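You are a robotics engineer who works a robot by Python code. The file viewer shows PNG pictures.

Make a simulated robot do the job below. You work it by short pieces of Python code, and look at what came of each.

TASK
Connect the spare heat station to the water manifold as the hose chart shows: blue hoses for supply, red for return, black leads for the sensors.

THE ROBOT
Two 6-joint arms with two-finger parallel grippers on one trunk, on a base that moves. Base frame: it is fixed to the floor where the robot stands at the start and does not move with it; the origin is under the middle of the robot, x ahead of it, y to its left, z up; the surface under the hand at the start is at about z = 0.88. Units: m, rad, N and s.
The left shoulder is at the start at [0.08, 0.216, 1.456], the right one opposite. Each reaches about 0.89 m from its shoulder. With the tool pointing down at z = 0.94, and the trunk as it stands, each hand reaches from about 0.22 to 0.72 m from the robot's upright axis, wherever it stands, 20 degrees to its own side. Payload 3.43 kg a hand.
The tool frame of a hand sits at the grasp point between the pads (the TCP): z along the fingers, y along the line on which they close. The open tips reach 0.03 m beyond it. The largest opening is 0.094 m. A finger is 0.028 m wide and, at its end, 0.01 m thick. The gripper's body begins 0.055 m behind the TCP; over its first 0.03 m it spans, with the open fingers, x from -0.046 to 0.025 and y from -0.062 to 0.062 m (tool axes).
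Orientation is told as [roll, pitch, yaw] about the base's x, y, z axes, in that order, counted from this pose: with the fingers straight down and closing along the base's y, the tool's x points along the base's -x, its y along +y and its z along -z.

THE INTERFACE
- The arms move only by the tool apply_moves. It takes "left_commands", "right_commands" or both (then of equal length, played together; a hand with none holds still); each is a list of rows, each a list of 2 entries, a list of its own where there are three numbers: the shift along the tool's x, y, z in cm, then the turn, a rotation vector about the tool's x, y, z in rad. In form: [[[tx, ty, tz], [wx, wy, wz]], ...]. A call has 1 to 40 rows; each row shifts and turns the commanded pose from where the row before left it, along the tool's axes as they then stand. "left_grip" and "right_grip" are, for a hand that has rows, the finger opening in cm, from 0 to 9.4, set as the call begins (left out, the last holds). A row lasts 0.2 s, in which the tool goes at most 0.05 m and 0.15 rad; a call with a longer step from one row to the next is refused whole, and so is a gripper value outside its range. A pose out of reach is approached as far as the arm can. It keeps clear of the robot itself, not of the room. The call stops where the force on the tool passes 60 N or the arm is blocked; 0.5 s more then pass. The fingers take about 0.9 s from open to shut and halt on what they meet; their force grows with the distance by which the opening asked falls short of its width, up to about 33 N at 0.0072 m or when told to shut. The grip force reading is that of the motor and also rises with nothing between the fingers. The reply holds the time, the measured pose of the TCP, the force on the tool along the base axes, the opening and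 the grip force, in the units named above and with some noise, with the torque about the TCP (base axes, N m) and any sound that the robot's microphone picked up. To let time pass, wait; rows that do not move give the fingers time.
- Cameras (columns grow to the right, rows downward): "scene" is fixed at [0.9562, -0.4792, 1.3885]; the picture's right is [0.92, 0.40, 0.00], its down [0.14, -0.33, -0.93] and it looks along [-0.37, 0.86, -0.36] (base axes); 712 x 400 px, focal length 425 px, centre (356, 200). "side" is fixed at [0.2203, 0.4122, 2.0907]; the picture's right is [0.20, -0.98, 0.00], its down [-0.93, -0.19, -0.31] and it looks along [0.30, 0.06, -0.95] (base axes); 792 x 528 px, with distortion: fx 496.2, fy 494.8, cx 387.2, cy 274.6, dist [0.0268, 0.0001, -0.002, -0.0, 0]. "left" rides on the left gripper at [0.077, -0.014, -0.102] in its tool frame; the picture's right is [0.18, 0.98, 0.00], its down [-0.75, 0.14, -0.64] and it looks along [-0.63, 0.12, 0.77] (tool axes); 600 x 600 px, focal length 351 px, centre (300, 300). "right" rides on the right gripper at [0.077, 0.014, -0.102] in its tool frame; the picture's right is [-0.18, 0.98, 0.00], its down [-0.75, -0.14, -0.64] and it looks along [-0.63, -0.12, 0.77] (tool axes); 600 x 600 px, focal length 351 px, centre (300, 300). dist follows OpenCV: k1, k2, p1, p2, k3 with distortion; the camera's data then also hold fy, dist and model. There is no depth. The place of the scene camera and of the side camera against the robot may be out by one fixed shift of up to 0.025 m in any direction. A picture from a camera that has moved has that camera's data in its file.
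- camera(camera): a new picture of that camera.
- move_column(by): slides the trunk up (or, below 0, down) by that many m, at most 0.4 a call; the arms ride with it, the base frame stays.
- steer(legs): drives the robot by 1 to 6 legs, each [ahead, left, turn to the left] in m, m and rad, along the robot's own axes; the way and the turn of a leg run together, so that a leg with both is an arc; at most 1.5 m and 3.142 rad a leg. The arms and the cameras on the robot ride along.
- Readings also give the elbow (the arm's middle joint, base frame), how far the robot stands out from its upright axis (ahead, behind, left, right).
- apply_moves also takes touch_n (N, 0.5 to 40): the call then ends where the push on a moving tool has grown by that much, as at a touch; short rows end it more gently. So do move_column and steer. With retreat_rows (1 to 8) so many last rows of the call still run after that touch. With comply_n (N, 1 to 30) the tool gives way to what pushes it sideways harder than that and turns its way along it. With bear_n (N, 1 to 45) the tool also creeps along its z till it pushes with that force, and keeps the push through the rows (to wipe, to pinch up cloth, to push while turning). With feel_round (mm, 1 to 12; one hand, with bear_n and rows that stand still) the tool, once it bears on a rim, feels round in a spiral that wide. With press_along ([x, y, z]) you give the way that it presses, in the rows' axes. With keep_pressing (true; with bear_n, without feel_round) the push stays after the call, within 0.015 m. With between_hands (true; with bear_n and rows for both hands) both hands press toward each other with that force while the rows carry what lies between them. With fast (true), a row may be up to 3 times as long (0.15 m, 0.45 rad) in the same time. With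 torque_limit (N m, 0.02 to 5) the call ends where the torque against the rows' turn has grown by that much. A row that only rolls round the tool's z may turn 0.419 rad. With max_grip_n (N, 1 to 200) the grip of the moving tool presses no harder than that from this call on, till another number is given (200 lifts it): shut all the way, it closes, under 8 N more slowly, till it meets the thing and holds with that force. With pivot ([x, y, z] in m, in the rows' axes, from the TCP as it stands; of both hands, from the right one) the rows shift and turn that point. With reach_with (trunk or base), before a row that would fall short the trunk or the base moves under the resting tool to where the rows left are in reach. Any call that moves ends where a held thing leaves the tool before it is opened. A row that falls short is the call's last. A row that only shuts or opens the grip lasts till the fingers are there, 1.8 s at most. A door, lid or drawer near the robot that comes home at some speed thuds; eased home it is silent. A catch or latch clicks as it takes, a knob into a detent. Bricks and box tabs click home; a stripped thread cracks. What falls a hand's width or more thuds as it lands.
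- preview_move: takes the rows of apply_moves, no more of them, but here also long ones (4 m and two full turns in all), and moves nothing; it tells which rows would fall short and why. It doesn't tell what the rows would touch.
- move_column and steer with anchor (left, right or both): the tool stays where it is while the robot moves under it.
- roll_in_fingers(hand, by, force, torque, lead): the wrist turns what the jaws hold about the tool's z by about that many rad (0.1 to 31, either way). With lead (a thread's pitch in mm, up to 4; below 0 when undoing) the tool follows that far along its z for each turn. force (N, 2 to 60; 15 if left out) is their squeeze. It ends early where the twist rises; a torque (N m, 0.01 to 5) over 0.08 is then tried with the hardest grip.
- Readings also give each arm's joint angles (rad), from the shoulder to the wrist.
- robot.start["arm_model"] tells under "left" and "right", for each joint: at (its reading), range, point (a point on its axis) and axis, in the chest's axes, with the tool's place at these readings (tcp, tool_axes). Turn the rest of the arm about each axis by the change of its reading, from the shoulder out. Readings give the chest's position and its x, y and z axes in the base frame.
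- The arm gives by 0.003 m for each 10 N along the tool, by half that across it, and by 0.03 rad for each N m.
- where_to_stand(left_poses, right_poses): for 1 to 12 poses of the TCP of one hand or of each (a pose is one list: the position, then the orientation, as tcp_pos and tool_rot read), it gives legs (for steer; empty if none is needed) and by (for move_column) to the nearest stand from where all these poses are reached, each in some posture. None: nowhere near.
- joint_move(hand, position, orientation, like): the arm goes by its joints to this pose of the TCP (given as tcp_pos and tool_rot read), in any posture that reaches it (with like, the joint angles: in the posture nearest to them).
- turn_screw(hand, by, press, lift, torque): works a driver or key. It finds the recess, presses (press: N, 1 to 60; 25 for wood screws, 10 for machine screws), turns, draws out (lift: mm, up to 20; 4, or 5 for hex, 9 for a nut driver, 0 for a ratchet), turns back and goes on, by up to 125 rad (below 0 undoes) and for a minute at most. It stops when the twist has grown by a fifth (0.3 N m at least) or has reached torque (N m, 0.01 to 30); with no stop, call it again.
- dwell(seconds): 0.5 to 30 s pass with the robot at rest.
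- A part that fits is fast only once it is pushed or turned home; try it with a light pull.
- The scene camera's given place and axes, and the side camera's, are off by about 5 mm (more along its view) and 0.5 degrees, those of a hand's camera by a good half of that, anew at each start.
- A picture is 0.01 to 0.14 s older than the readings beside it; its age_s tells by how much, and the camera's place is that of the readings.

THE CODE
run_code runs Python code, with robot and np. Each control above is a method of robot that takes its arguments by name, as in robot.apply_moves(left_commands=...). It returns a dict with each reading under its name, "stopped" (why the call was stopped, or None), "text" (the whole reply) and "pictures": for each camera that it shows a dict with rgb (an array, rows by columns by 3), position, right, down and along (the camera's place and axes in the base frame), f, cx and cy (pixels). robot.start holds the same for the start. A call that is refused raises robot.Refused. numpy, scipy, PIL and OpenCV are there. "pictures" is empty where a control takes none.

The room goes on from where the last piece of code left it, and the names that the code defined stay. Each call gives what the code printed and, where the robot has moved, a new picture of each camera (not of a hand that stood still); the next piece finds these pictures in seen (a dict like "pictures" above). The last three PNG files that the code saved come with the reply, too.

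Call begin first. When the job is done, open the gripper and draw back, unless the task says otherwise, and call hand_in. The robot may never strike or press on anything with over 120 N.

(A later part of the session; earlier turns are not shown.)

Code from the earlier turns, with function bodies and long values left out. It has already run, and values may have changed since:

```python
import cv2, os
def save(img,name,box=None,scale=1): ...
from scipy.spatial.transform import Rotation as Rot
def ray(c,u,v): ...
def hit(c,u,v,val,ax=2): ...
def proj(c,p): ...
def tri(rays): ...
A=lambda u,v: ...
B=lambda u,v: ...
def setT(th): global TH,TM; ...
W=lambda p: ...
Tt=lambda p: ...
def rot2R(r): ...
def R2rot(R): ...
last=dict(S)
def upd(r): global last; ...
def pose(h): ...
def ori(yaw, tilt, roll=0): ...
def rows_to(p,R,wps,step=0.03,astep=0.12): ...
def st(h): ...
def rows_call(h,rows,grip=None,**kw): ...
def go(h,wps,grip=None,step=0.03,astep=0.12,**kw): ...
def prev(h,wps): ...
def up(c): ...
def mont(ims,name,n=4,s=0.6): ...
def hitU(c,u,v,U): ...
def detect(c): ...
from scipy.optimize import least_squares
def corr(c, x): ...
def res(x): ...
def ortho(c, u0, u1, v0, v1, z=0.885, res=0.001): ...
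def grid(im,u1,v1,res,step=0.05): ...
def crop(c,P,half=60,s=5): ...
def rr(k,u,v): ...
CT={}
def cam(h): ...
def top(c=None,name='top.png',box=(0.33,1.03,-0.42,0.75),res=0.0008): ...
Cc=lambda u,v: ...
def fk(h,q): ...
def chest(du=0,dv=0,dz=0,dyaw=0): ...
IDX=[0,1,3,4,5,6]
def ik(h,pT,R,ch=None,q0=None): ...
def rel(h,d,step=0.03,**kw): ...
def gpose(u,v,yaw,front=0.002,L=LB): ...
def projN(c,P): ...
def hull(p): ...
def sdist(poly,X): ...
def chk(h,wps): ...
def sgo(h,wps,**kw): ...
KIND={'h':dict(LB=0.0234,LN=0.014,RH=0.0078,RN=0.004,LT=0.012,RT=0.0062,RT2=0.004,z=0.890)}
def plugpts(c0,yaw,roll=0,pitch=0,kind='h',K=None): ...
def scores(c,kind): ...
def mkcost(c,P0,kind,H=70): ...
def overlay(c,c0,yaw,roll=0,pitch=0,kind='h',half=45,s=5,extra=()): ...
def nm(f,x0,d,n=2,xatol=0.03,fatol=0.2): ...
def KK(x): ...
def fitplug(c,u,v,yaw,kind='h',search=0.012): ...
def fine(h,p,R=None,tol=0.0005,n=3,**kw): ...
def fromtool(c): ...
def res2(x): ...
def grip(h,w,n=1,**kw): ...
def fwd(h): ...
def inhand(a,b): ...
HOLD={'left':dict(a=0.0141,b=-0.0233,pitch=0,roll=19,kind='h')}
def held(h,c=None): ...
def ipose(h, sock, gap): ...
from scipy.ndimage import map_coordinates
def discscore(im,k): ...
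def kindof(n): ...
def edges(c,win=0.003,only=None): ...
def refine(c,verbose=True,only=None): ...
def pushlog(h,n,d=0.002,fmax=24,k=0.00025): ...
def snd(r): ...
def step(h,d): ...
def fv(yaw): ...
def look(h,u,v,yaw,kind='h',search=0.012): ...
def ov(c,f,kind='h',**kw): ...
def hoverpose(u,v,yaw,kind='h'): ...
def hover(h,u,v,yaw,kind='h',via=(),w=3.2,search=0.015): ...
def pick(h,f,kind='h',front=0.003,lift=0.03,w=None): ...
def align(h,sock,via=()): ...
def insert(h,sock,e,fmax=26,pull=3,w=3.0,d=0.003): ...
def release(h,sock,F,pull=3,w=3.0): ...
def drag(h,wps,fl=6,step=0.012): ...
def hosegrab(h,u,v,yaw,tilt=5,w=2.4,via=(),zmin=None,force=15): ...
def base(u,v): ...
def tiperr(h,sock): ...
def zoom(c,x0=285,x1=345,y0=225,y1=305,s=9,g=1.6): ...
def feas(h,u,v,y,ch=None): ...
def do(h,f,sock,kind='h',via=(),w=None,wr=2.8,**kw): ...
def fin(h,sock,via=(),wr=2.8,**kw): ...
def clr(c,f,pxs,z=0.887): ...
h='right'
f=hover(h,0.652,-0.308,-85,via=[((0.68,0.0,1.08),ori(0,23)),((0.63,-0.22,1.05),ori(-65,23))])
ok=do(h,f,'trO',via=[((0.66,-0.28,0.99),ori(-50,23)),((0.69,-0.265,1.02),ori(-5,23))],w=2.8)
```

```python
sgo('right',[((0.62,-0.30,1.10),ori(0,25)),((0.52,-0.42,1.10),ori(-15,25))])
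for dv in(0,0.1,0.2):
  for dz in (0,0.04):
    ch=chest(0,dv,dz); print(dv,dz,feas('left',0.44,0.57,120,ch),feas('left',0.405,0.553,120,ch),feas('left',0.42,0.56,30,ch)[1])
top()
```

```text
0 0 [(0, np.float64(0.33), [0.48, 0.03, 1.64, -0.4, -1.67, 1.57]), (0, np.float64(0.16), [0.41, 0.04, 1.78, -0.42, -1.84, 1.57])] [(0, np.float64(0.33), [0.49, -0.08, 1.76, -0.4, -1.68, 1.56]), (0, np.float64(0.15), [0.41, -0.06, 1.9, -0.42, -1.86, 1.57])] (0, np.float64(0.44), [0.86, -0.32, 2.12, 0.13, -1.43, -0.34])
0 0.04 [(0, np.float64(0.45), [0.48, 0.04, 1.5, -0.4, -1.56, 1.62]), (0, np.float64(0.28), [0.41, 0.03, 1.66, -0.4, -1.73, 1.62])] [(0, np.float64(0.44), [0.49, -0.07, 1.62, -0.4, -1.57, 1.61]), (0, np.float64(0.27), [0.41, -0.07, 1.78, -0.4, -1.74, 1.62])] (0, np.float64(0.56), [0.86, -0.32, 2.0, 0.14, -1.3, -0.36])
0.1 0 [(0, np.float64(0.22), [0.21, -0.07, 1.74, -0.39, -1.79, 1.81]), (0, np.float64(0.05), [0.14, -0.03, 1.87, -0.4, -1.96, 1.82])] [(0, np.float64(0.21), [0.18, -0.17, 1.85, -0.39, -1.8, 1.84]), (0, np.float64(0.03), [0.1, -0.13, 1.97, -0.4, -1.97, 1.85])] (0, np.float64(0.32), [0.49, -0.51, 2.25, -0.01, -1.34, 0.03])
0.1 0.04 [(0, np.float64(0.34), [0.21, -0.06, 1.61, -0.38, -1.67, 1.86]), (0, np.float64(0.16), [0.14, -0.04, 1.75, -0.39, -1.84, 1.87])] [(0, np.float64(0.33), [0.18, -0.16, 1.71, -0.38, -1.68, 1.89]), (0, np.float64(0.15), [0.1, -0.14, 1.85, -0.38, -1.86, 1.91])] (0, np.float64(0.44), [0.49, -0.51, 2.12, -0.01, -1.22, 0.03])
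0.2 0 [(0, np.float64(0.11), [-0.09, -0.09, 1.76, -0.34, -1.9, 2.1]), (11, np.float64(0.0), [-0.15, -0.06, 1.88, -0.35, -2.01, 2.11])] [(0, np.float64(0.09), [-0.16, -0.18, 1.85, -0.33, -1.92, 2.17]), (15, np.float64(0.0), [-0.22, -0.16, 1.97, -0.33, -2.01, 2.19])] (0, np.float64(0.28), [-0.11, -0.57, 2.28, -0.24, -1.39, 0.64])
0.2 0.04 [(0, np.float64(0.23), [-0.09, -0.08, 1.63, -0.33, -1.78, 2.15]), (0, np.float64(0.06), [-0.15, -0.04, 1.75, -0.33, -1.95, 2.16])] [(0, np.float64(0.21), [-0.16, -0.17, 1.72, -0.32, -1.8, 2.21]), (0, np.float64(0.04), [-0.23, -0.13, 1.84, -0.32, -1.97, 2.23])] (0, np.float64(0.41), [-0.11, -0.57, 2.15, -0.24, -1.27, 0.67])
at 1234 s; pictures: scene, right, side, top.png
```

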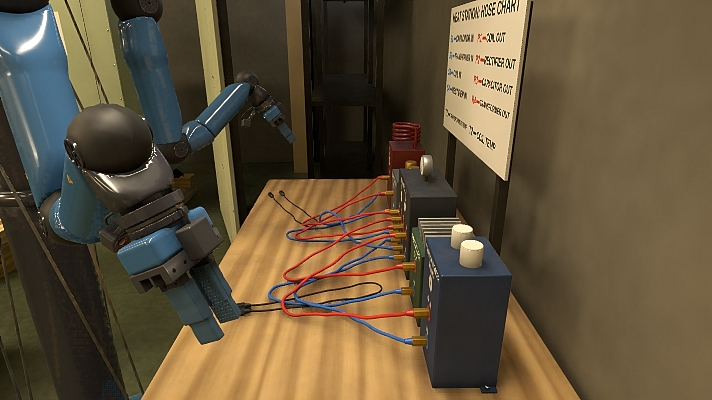

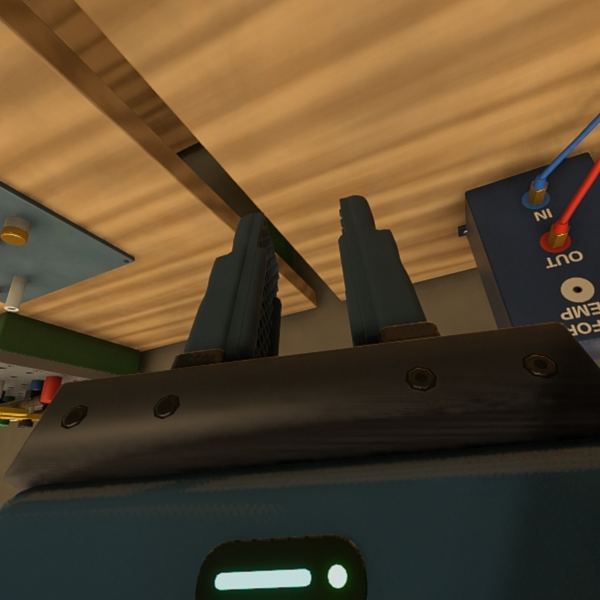

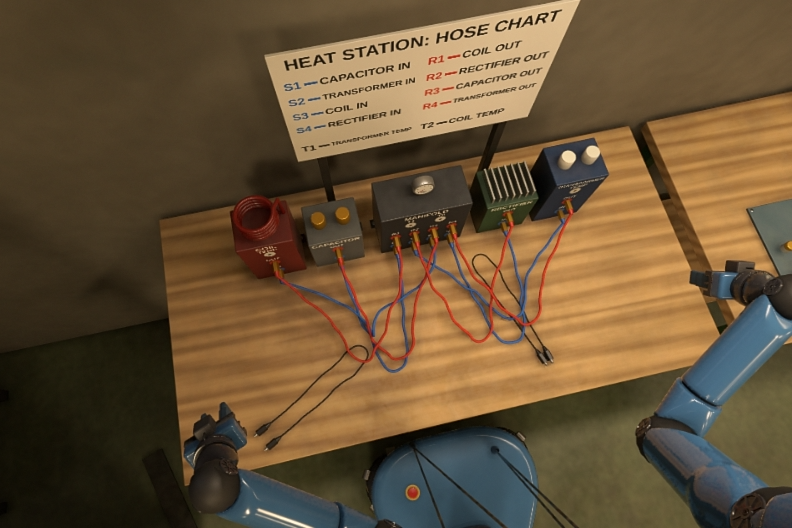

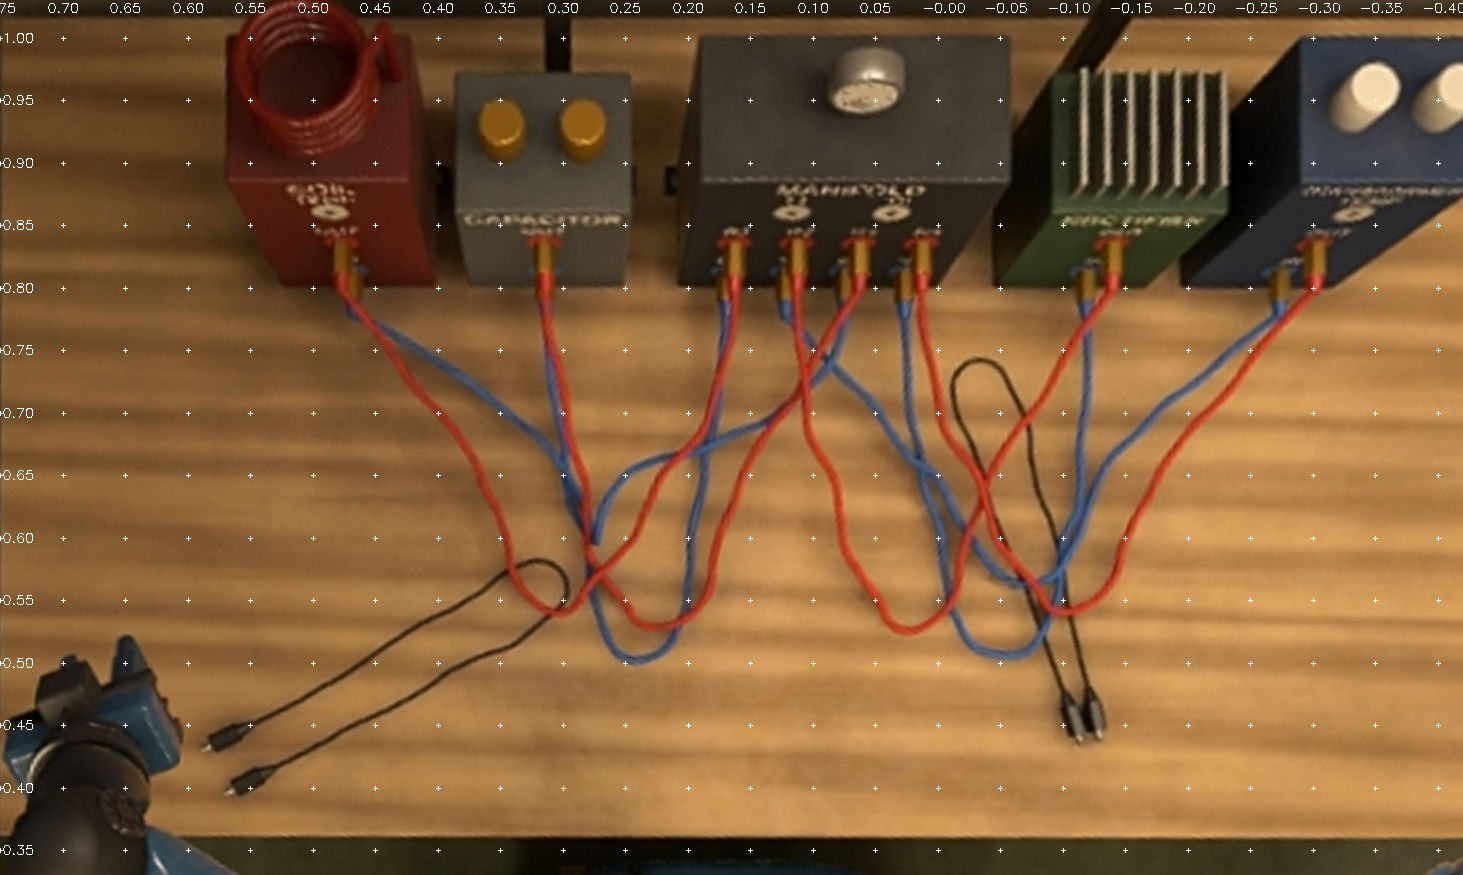

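```python
h='left'; P0=np.array([0.440,0.570,0.89]); VW=[]
for i,(yw,ah,z,tl) in enumerate([(30,0.012,0.94,23),(75,0.012,0.94,23),(120,0.012,0.94,23),(120,0.05,0.94,23)]):
    p=P0+fv(yw)*ah; p[2]=z
    sgo(h,([((0.45,0.60,1.02),ori(25,23))] if i==0 else [])+[(p,ori(yw,tl))],grip=7,step=0.02); upd(robot.dwell(seconds=0.7))
    VW.append(cam(h))
ims=[np.clip(crop(c,P0,70,5)[0][::-1,::-1]*1.5,0,255).astype(np.uint8) for c in VW]
save(np.vstack([np.hstack(ims[:2]),np.hstack(ims[2:])]),'a.png')
```

```text
at 1243 s; pictures: scene, left, side, a.png
```

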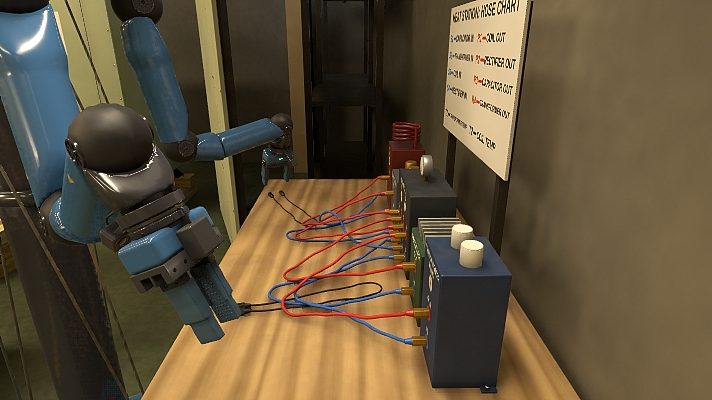

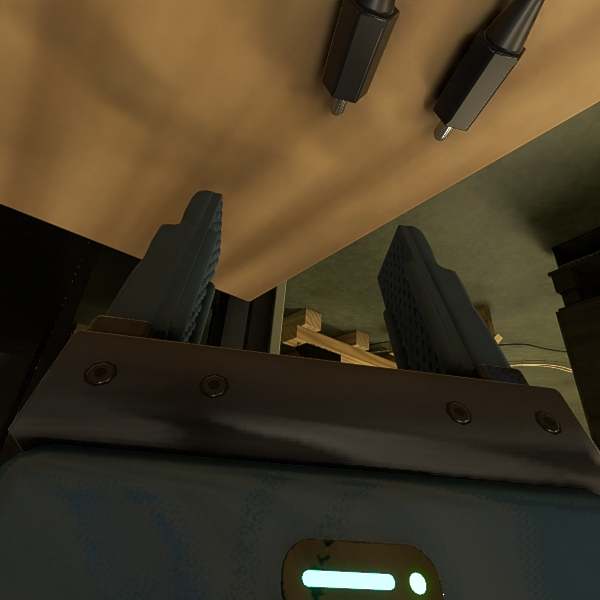

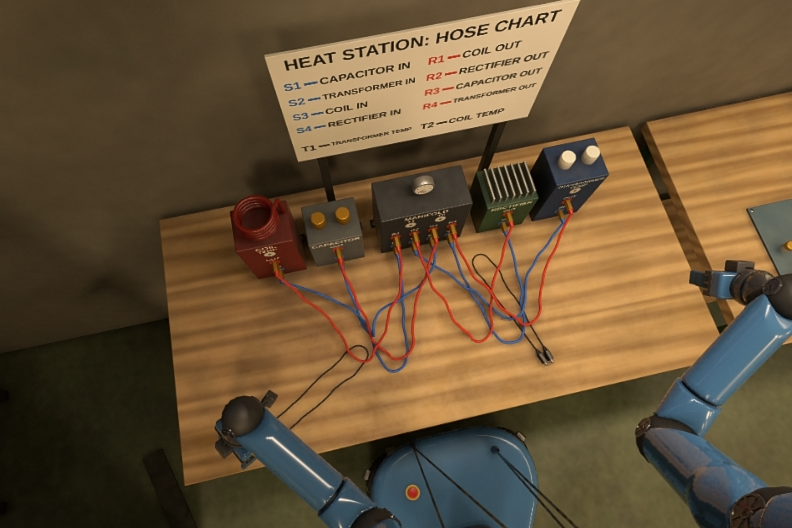

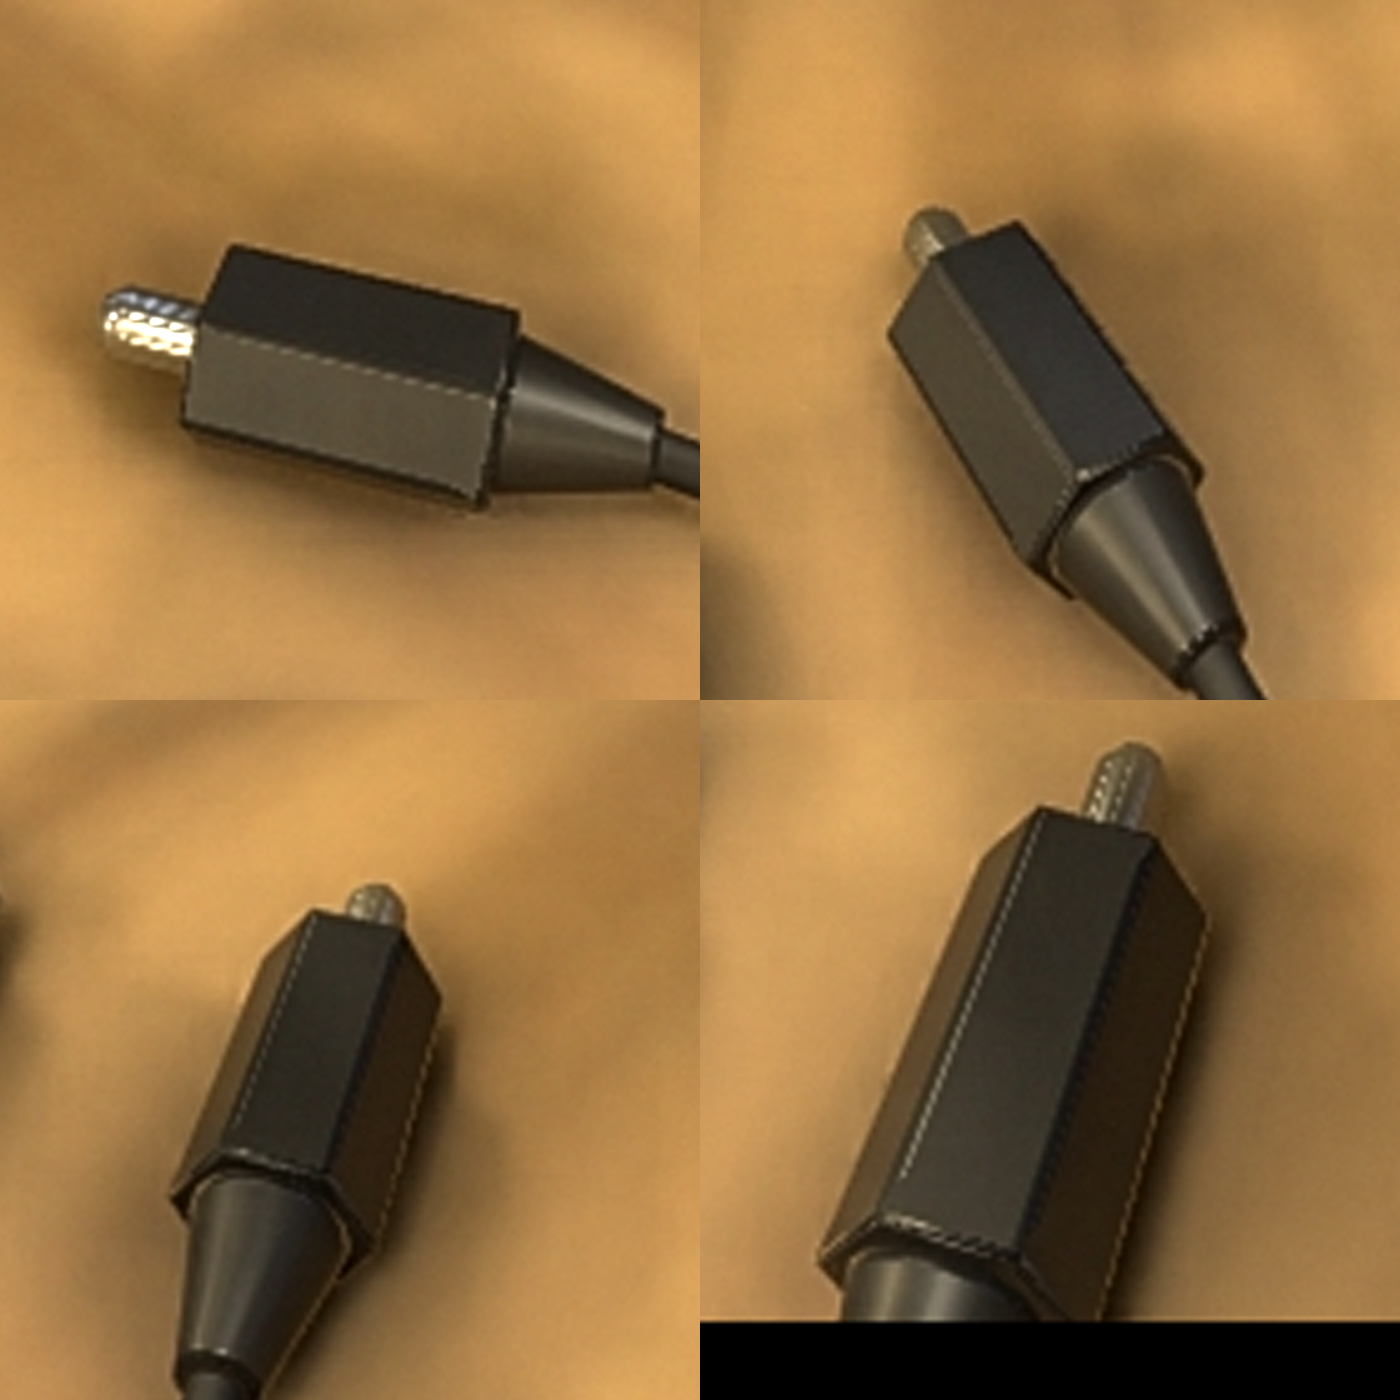

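```python
def unc(c,x,y,P=P0,half=70,s=5):
    u,v=proj(c,W(P)); return np.array([u-half+(2*half*s-1-x)/s,v-half+(2*half*s-1-y)/s])
# vertices: (front=+1/rear=-1, angle from the plug's left (+y) toward up)
L=[{(1,120):(233,245),(-1,120):(520,312),(1,60):(199,325),(-1,60):(500,400),(1,0):(183,425),(-1,0):(482,505)},
   {(1,120):(1017-700,222),(1,60):(936-700,260),(1,0):(889-700,335),(-1,60):(1080-700,476),(-1,120):(1170-700,436),(-1,0):(1032-700,566)},
   {(1,60):(314,911-700),(1,120):(402,928-700),(1,180):(442,997-700),(1,0):(266,950-700),(-1,60):(230,1152-700),(-1,120):(332,1178-700),(-1,0):(170,1197-700),(-1,180):(378,1247-700)},
   {(1,60):(1040-700,807-700),(1,120):(1157-700,836-700),(1,180):(1210-700,918-700),(1,0):(980-700,860-700),(-1,60):(882-700,1215-700),(-1,120):(1022-700,1255-700),(-1,0):(816-700,1260-700)}]
def mres(x):
    u,v,z,yaw,pit,rol,LB_,RH_=x[:8]; Rm=Rot.from_euler('ZYX',[yaw,-pit,rol],degrees=True).as_matrix(); r=[]
    for i,(c,d) in enumerate(zip(VW,L)):
        for (s,a),px in d.items():
            P=np.array([u,v,z])/1e3+Rm@np.array([s*LB_/2,RH_*np.cos(np.radians(a)),RH_*np.sin(np.radians(a))])/1e3
            r+=list(projN(c,P[None])[0]+x[8+2*i:10+2*i]-unc(c,*px))
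    return np.r_[r,x[8:]*0.15,(z-890)*2]
s=least_squares(mres,np.r_[440,570,890,120,0,0,23,7.9,np.zeros(8)]); X=s.x; print(X.round(2),np.sqrt(np.mean(s.fun**2)))
KIND['k']=dict(LB=X[6]/1e3,LN=0.008,RH=X[7]/1e3,RN=0.0027,LT=0.012,RT=0.0062,RT2=0.003,z=0.89)
def shift(c,d): return {**c,'cx':c['cx']+d[0],'cy':c['cy']+d[1]}
def show():
    ims=[overlay(shift(c,X[8+2*i:10+2*i]),X[:3]/1e3,X[3],X[5]+30,X[4],'k',half=70) for i,c in enumerate(VW)]
    save(np.vstack([np.hstack(ims[:2]),np.hstack(ims[2:])]),'a.png')
show()
for i,px in[(0,(300,400)),(0,(400,320)),(0,(150,350)),(0,(300,520)),(0,(60,200)),(2,(380,200)),(2,(390,420)),(2,(440,400)),(2,(240,360)),(2,(500,200))]:
    q=unc(VW[i],*px).round().astype(int); print(i,px,VW[i]['rgb'][q[1],q[0]])
```

```text
[439.1  567.88 889.79 117.51   1.15   0.28  22.93   7.71   1.16  -1.32  -0.75  -5.73   1.06  -5.98  -3.88  -0.85] 0.5170016736094727
0 (300, 400) [60 53 39]
0 (400, 320) [30 27 22]
0 (150, 350) [85 66 37]
0 (300, 520) [95 71 43]
0 (60, 200) [113  82  43]
2 (380, 200) [71 61 41]
2 (390, 420) [32 22 12]
2 (440, 400) [42 30 16]
2 (240, 360) [61 46 26]
2 (500, 200) [117  85  45]
at 1243 s; pictures: a.png
```

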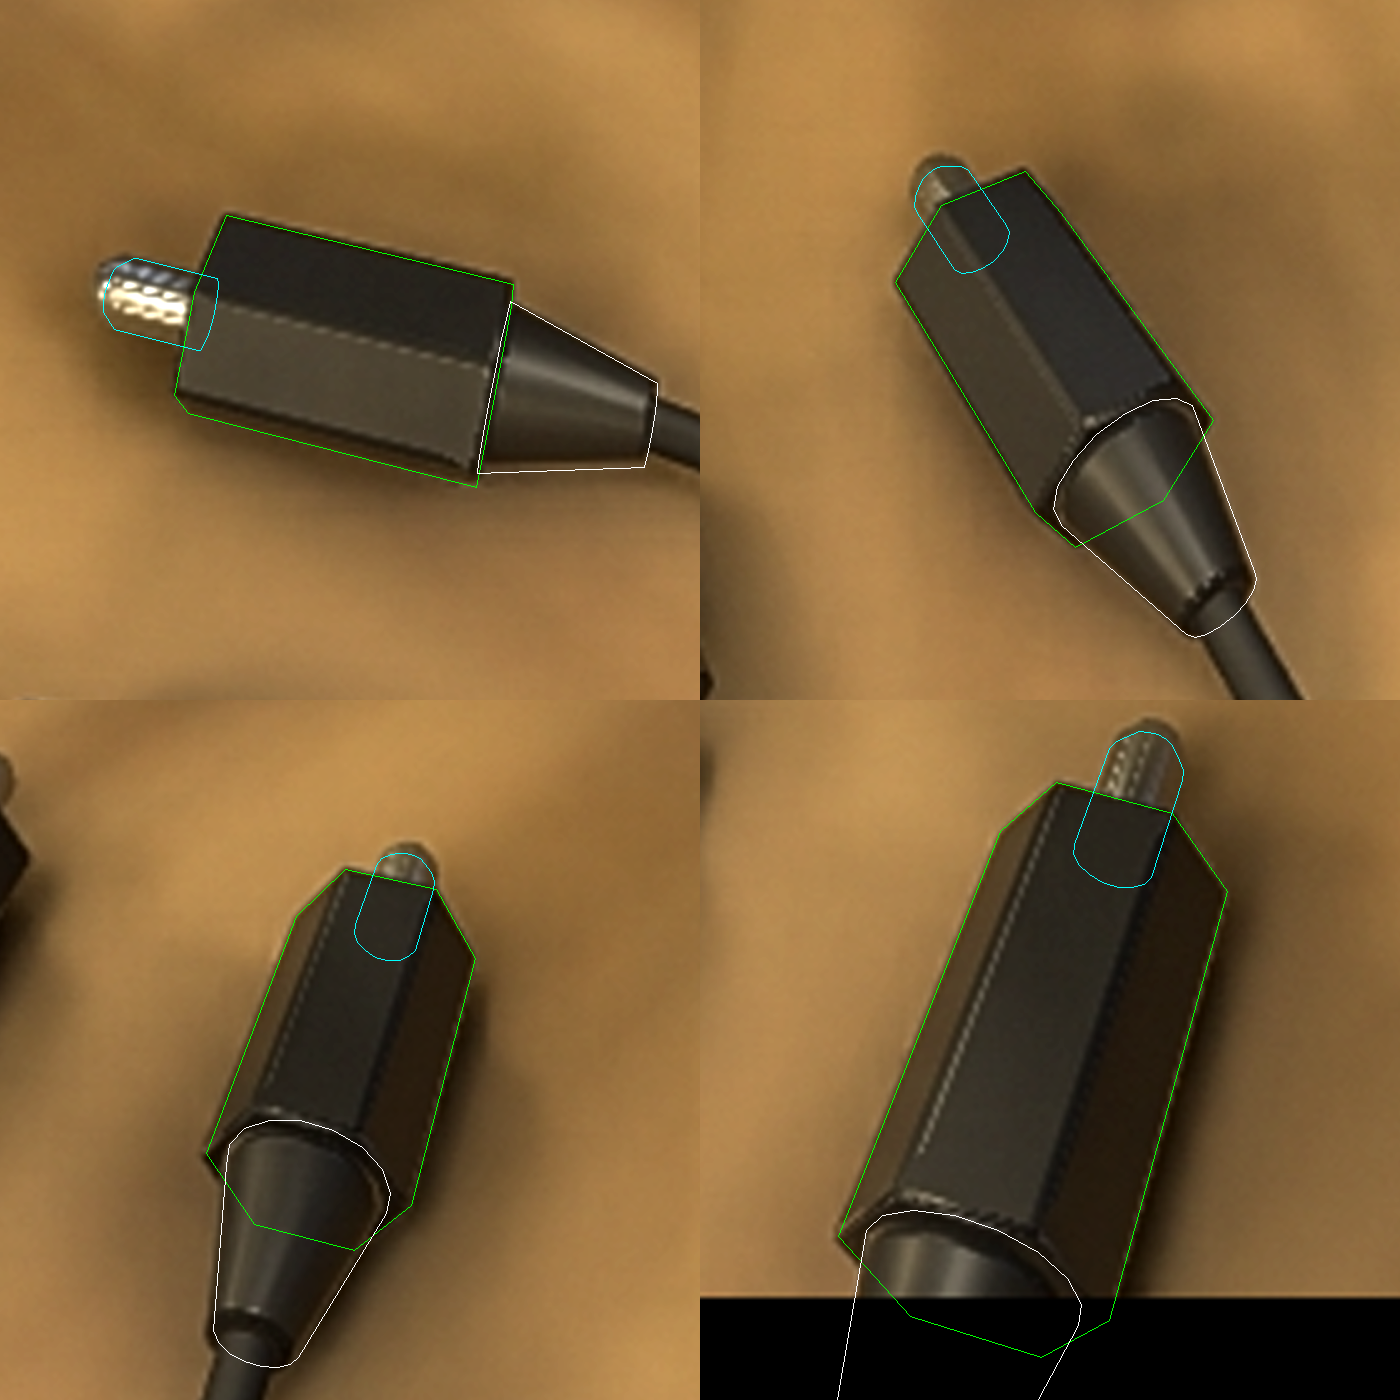

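```python
KIND['k']=dict(LB=0.0231,LN=0.009,RH=0.0078,RN=0.0027,LT=0.012,RT=0.006,RT2=0.0029,z=0.89)
scores_h=scores
def scores(c,kind):
    if kind=='h': return scores_h(c,kind)
    im=cv2.GaussianBlur(c['rgb'].astype(np.float32),(0,0),0.5); R_,G_,B_=im[...,0]+1,im[...,1],im[...,2]
    br=B_/R_; gr=G_/R_
    m=(br<0.48)&(br>0.3)&(gr<0.8)&(gr>0.62); m[260:]=False; m[:,:200]=False; m[:,400:]=False
    med=np.median(R_[m]); Tb=np.median(br[m])
    dark=np.clip((0.52*med-R_)/(0.1*med),-1,1); grey=np.clip((br-Tb-0.09)/0.05,-1,1)
    sb=np.maximum(dark,np.minimum(grey,np.clip((0.62*med-R_)/(0.1*med),-1,1)))
    sn=np.maximum(grey,dark); hose=np.maximum(dark,grey)
    if c.get('h')=='left':
        fin=(gr>1.03)&(im.max(2)<90)
        for s_ in(sb,sn,hose): s_[fin]=0
    return sb,sn,hose
for s_ in('T2','coilT'):
    HOLD['left'].update(kind='k',a=0.015,b=-0.0235)
    p,R=ipose('left',s_,-0.01); q,e,m=ik('left',p,R); print('   ',s_,round(e*1e3),round(m,2),q[IDX].round(2))
f=hover(h,0.439,0.568,118,'k',search=0.006)
```

```text
T2 0 0.62 [-0.44  0.73  1.02 -0.17 -1.38  0.44]
    coilT 0 0.55 [ 0.26  0.61  1.23  0.1  -1.46 -0.26]
left T[0.4568 0.5344 0.9621] yaw 117.9 tilt 23.1 F[ 0.6  0.5 -0.3] w 0.0314 gf 0.0 q [0.407, 0.026, 0.0, 1.798, -0.419, -1.834, 1.538] t 1244.8 stop None
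fit [    0.4451     0.5621   114.8826   -20.8218 -1268.9006]
at 1245 s; pictures: scene, left, side, a.png
```

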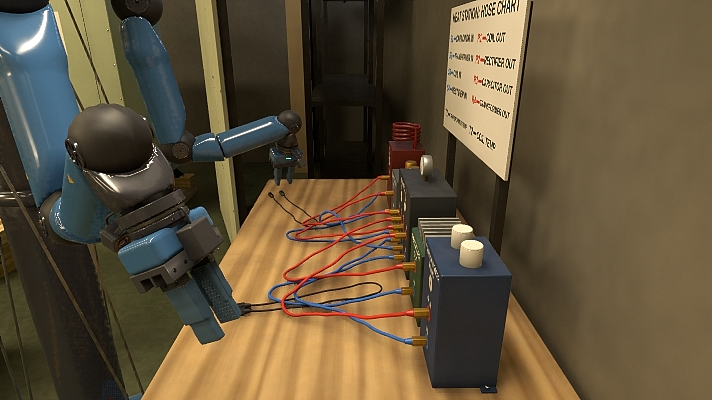

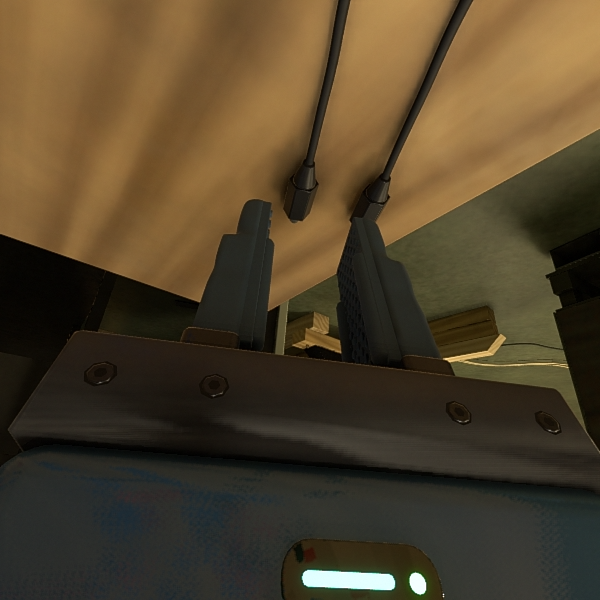

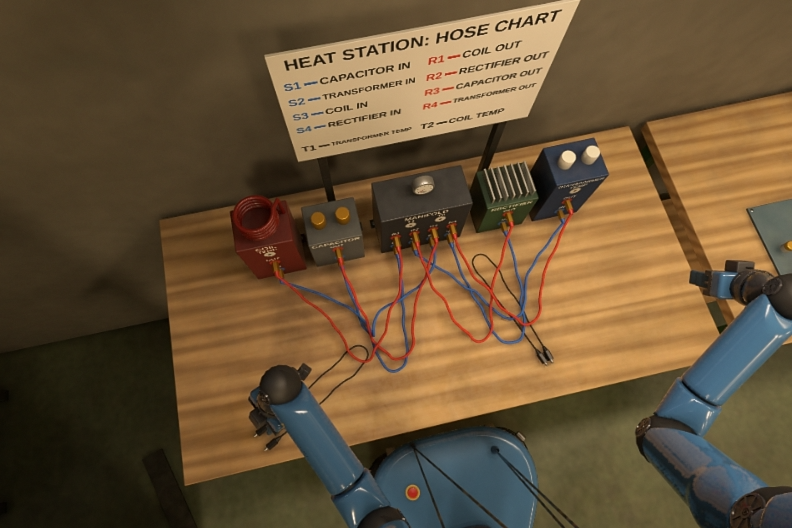

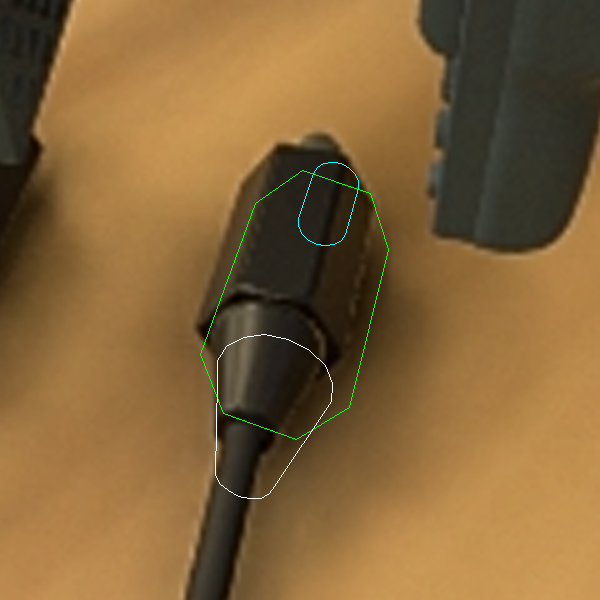

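```python
fitplug_h=fitplug
def outline(c,c0,yaw,roll=30,pitch=0):
    hs=[hull(projN(c,P)).astype(float) for P in plugpts(c0,yaw,roll,pitch,'k')]; pts=[];ns=[];ws=[]
    for i,H in enumerate(hs):
        A_=H; B_=np.roll(H,-1,0); ln=np.linalg.norm(B_-A_,axis=1); cum=np.r_[0,np.cumsum(ln)]
        N=(90,36,60)[i]; t=(np.arange(N)+0.5)/N*cum[-1]; j=np.searchsorted(cum,t)-1
        P=A_[j]+(B_-A_)[j]*((t-cum[j])/ln[j])[:,None]; d=(B_-A_)[j]/ln[j][:,None]; n=np.c_[d[:,1],-d[:,0]]
        n*=np.sign(np.sum(n*(P-H.mean(0)),1))[:,None]; w=np.ones(N)
        for k,G in enumerate(hs):
            if k!=i and not(i==0 and k==1): w*=np.clip(sdist(G.astype(np.float32),P.astype(np.float32))/1.0,0,1)
        pts.append(P);ns.append(n);ws.append(w*cum[-1]/N)
    return np.vstack(pts),np.vstack(ns),np.concatenate(ws)
def ecost(c):
    I=np.log(cv2.GaussianBlur(c['rgb'][...,0].astype(np.float32),(0,0),0.6)+10)
    def cost(c0,yaw,roll=30,pitch=0,dl=1.2):
        P,n,w=outline(c,c0,yaw,roll,pitch); a=P+dl*n; b=P-dl*n
        g=map_coordinates(I,[a[:,1],a[:,0]],order=1,mode='nearest')-map_coordinates(I,[b[:,1],b[:,0]],order=1,mode='nearest')
        return -10*np.sum(w*np.clip(g,-0.2,0.7))
    return cost
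def fitplug(c,u,v,yaw,kind='h',search=0.012):
    if kind=='h': return fitplug_h(c,u,v,yaw,kind,search)
    k=ecost(c); z=KIND['k']['z']; f=lambda x,dl=1.2:k(np.array([x[0]/1e3,x[1]/1e3,z]),x[2],30,0,dl)
    g=np.arange(-search,search+1e-6,0.0015)
    cand=sorted(([1e3*(u+a),1e3*(v+d),yaw+e] for a in g for d in g for e in((-12,0,12) if search>0.004 else(0,))),key=lambda x:f(x,3))[:3]
    x,fv_=min((nm(f,nm(lambda y:f(y,2.5),b,[1,1,5],1,0.1,1)[0],[0.5,0.5,2],1,0.03,0.3) for b in cand),key=lambda t:t[1])
    return x[0]/1e3,x[1]/1e3,x[2],30,fv_
import time; t0=time.time()
cs=VW[:3]+[cam(h)]; ims=[]
for c in cs:
    f=fitplug(c,0.441,0.566,114,'k',0.006); print(np.round(f,4),time.time()-t0); ims.append(ov(c,f,'k',half=60))
save(np.vstack([np.hstack(ims[:2]),np.hstack(ims[2:])]),'a.png')
```

```text
[    0.4386     0.5681   117.0181    30.     -1309.3029] 3.262383222579956
[    0.4391     0.5652   117.295     30.     -1461.561 ] 4.482327222824097
[   0.4407    0.5653  116.8027   30.     -901.2011] 5.6165502071380615
[   0.4413    0.5654  116.6866   30.     -740.3576] 6.751821994781494
at 1245 s; pictures: a.png
```

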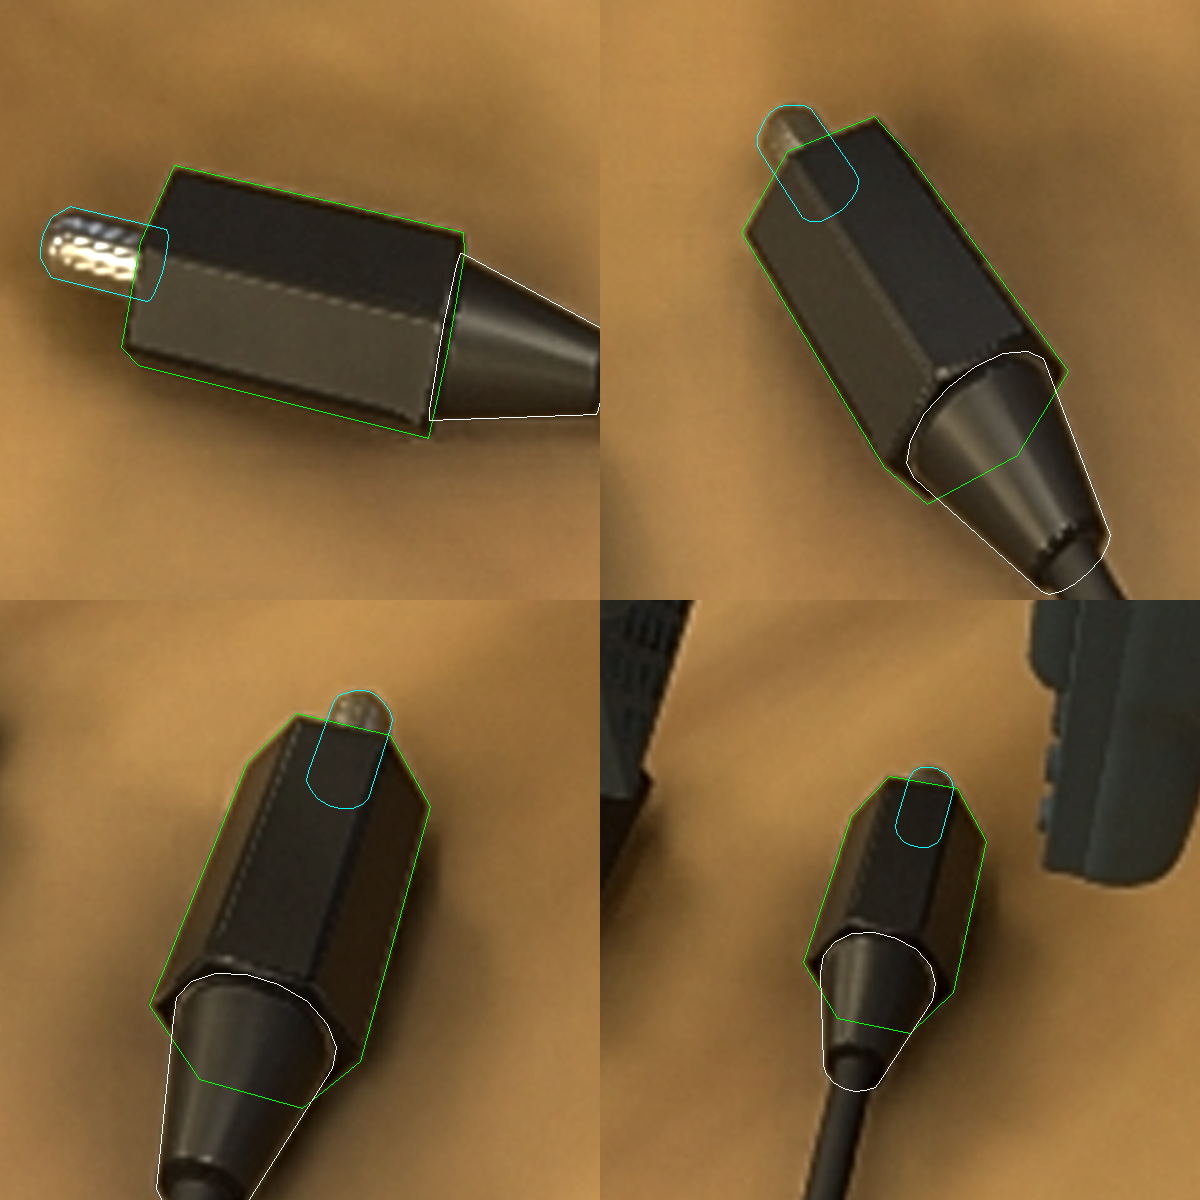

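```python
ok=pick(h,f,'k',w=2.6)
print(ok,last[h+'_width'],HOLD[h])
if ok and 0.010<last[h+'_width']<0.0165:
    HOLD[h]['a']+=0.0010; HOLD[h]['b']-=0.0006
    sgo(h,[((0.52,0.56,1.0),ori(75,23)),((0.60,0.55,1.12),ori(20,30))],step=0.012,astep=0.08)
    upd(robot.dwell(seconds=1))
    top(box=(0.33,0.9,-0.15,0.75))
```

```text
fit [   0.4423    0.5681  123.4409   30.     -593.334 ]
STOP stopped in row 8 (left hand): the force on the tool changed by as much as was asked; the commanded pose now lies on the row's line, as far along as the tool got
touch z 0.9127
front margin mm 1.9 lateral 0.4 b -22.9 yaw 123.5
left T[0.4512 0.5547 0.9431] yaw 123.6 tilt 23.0 F[-0.1 -0.6  0.8] w 0.0145 gf 32.9 q [0.468, 0.051, 0.0, 1.714, -0.408, -1.794, 1.597] t 1252.9 stop None
True 0.0145 {'a': np.float64(0.01313910151693234), 'b': np.float64(-0.022907887628290803), 'pitch': 0, 'roll': 30, 'kind': 'k'}
at 1259 s; pictures: scene, left, side, a.png, top.png
```

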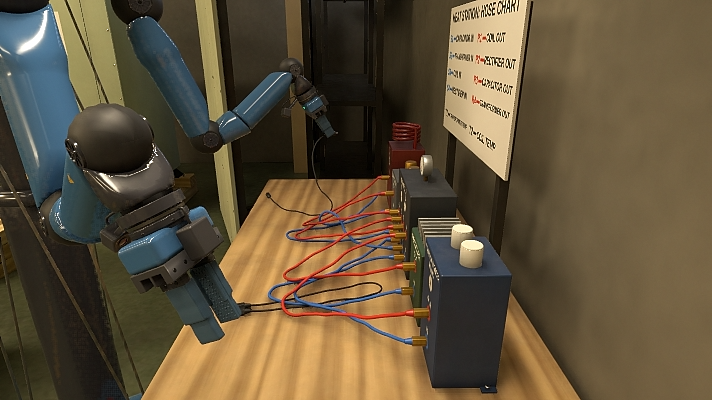

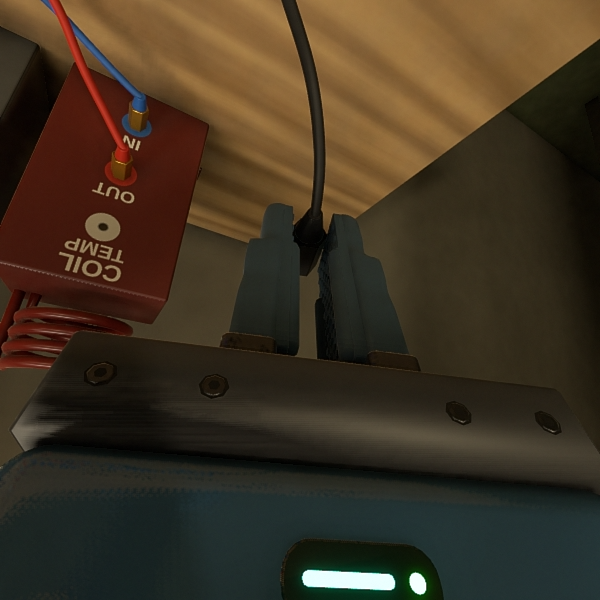

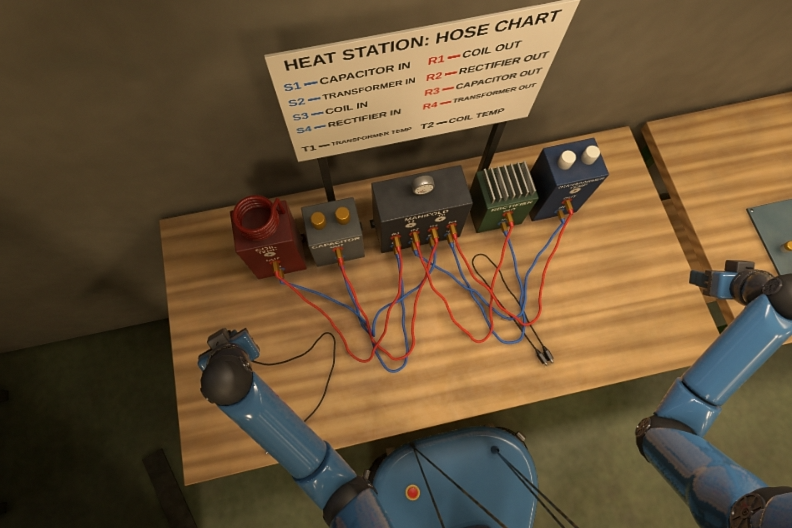

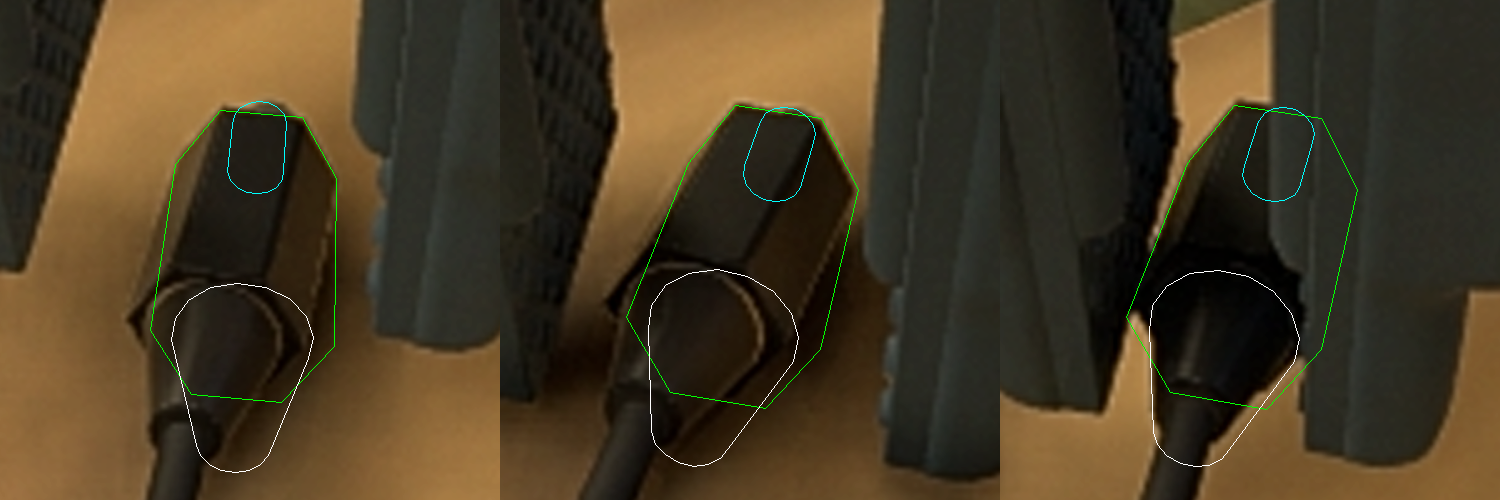

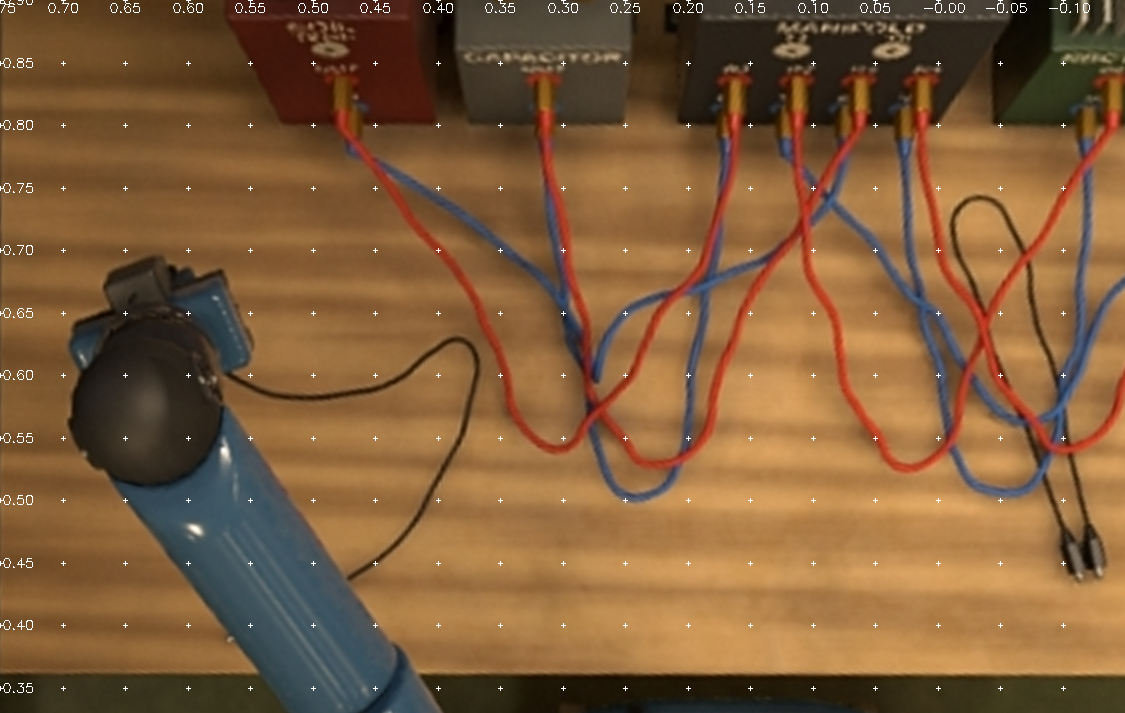

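```python
sgo('left',[((0.60,0.33,1.12),ori(0,23))],step=0.015)
# right camera looks to the left at the held plug
def campose(h,cpos,target,yaw):
    d=np.array(target)-cpos
    return d
Pk=held('left')[0]; print(Pk)
for yw,tl,ah in[(90,50,0.075),(80,50,0.075),(70,50,0.075)]:
    R=ori(yw,tl); p=Pk-fv(yw)*ah+[0,0,0.055]
    cp=Tt(W(p)+R@CT['right']['position']); q,e,m=ik('right',p,R); print(p,cp,e,m,q[IDX].round(2))
top(box=(0.33,0.9,-0.15,0.75))
```

```text
[0.6136 0.3304 1.0957]
[0.6136 0.2554 1.1507] [0.6017 0.1312 1.1606] 1.6972168464217153e-13 0.41935170257105936 [-0.44  0.48  1.59  0.76 -1.59 -0.92]
[0.6006 0.2565 1.1507] [0.5673 0.1363 1.1606] 6.431099814429193e-14 0.5006710438269613 [-0.48  0.39  1.73  0.65 -1.51 -0.74]
[0.5879 0.2599 1.1507] [0.5343 0.1473 1.1606] 1.6740183458730335e-10 0.5768710005614563 [-0.54  0.32  1.84  0.5  -1.43 -0.55]
at 1263 s; pictures: scene, left, side, top.png
```

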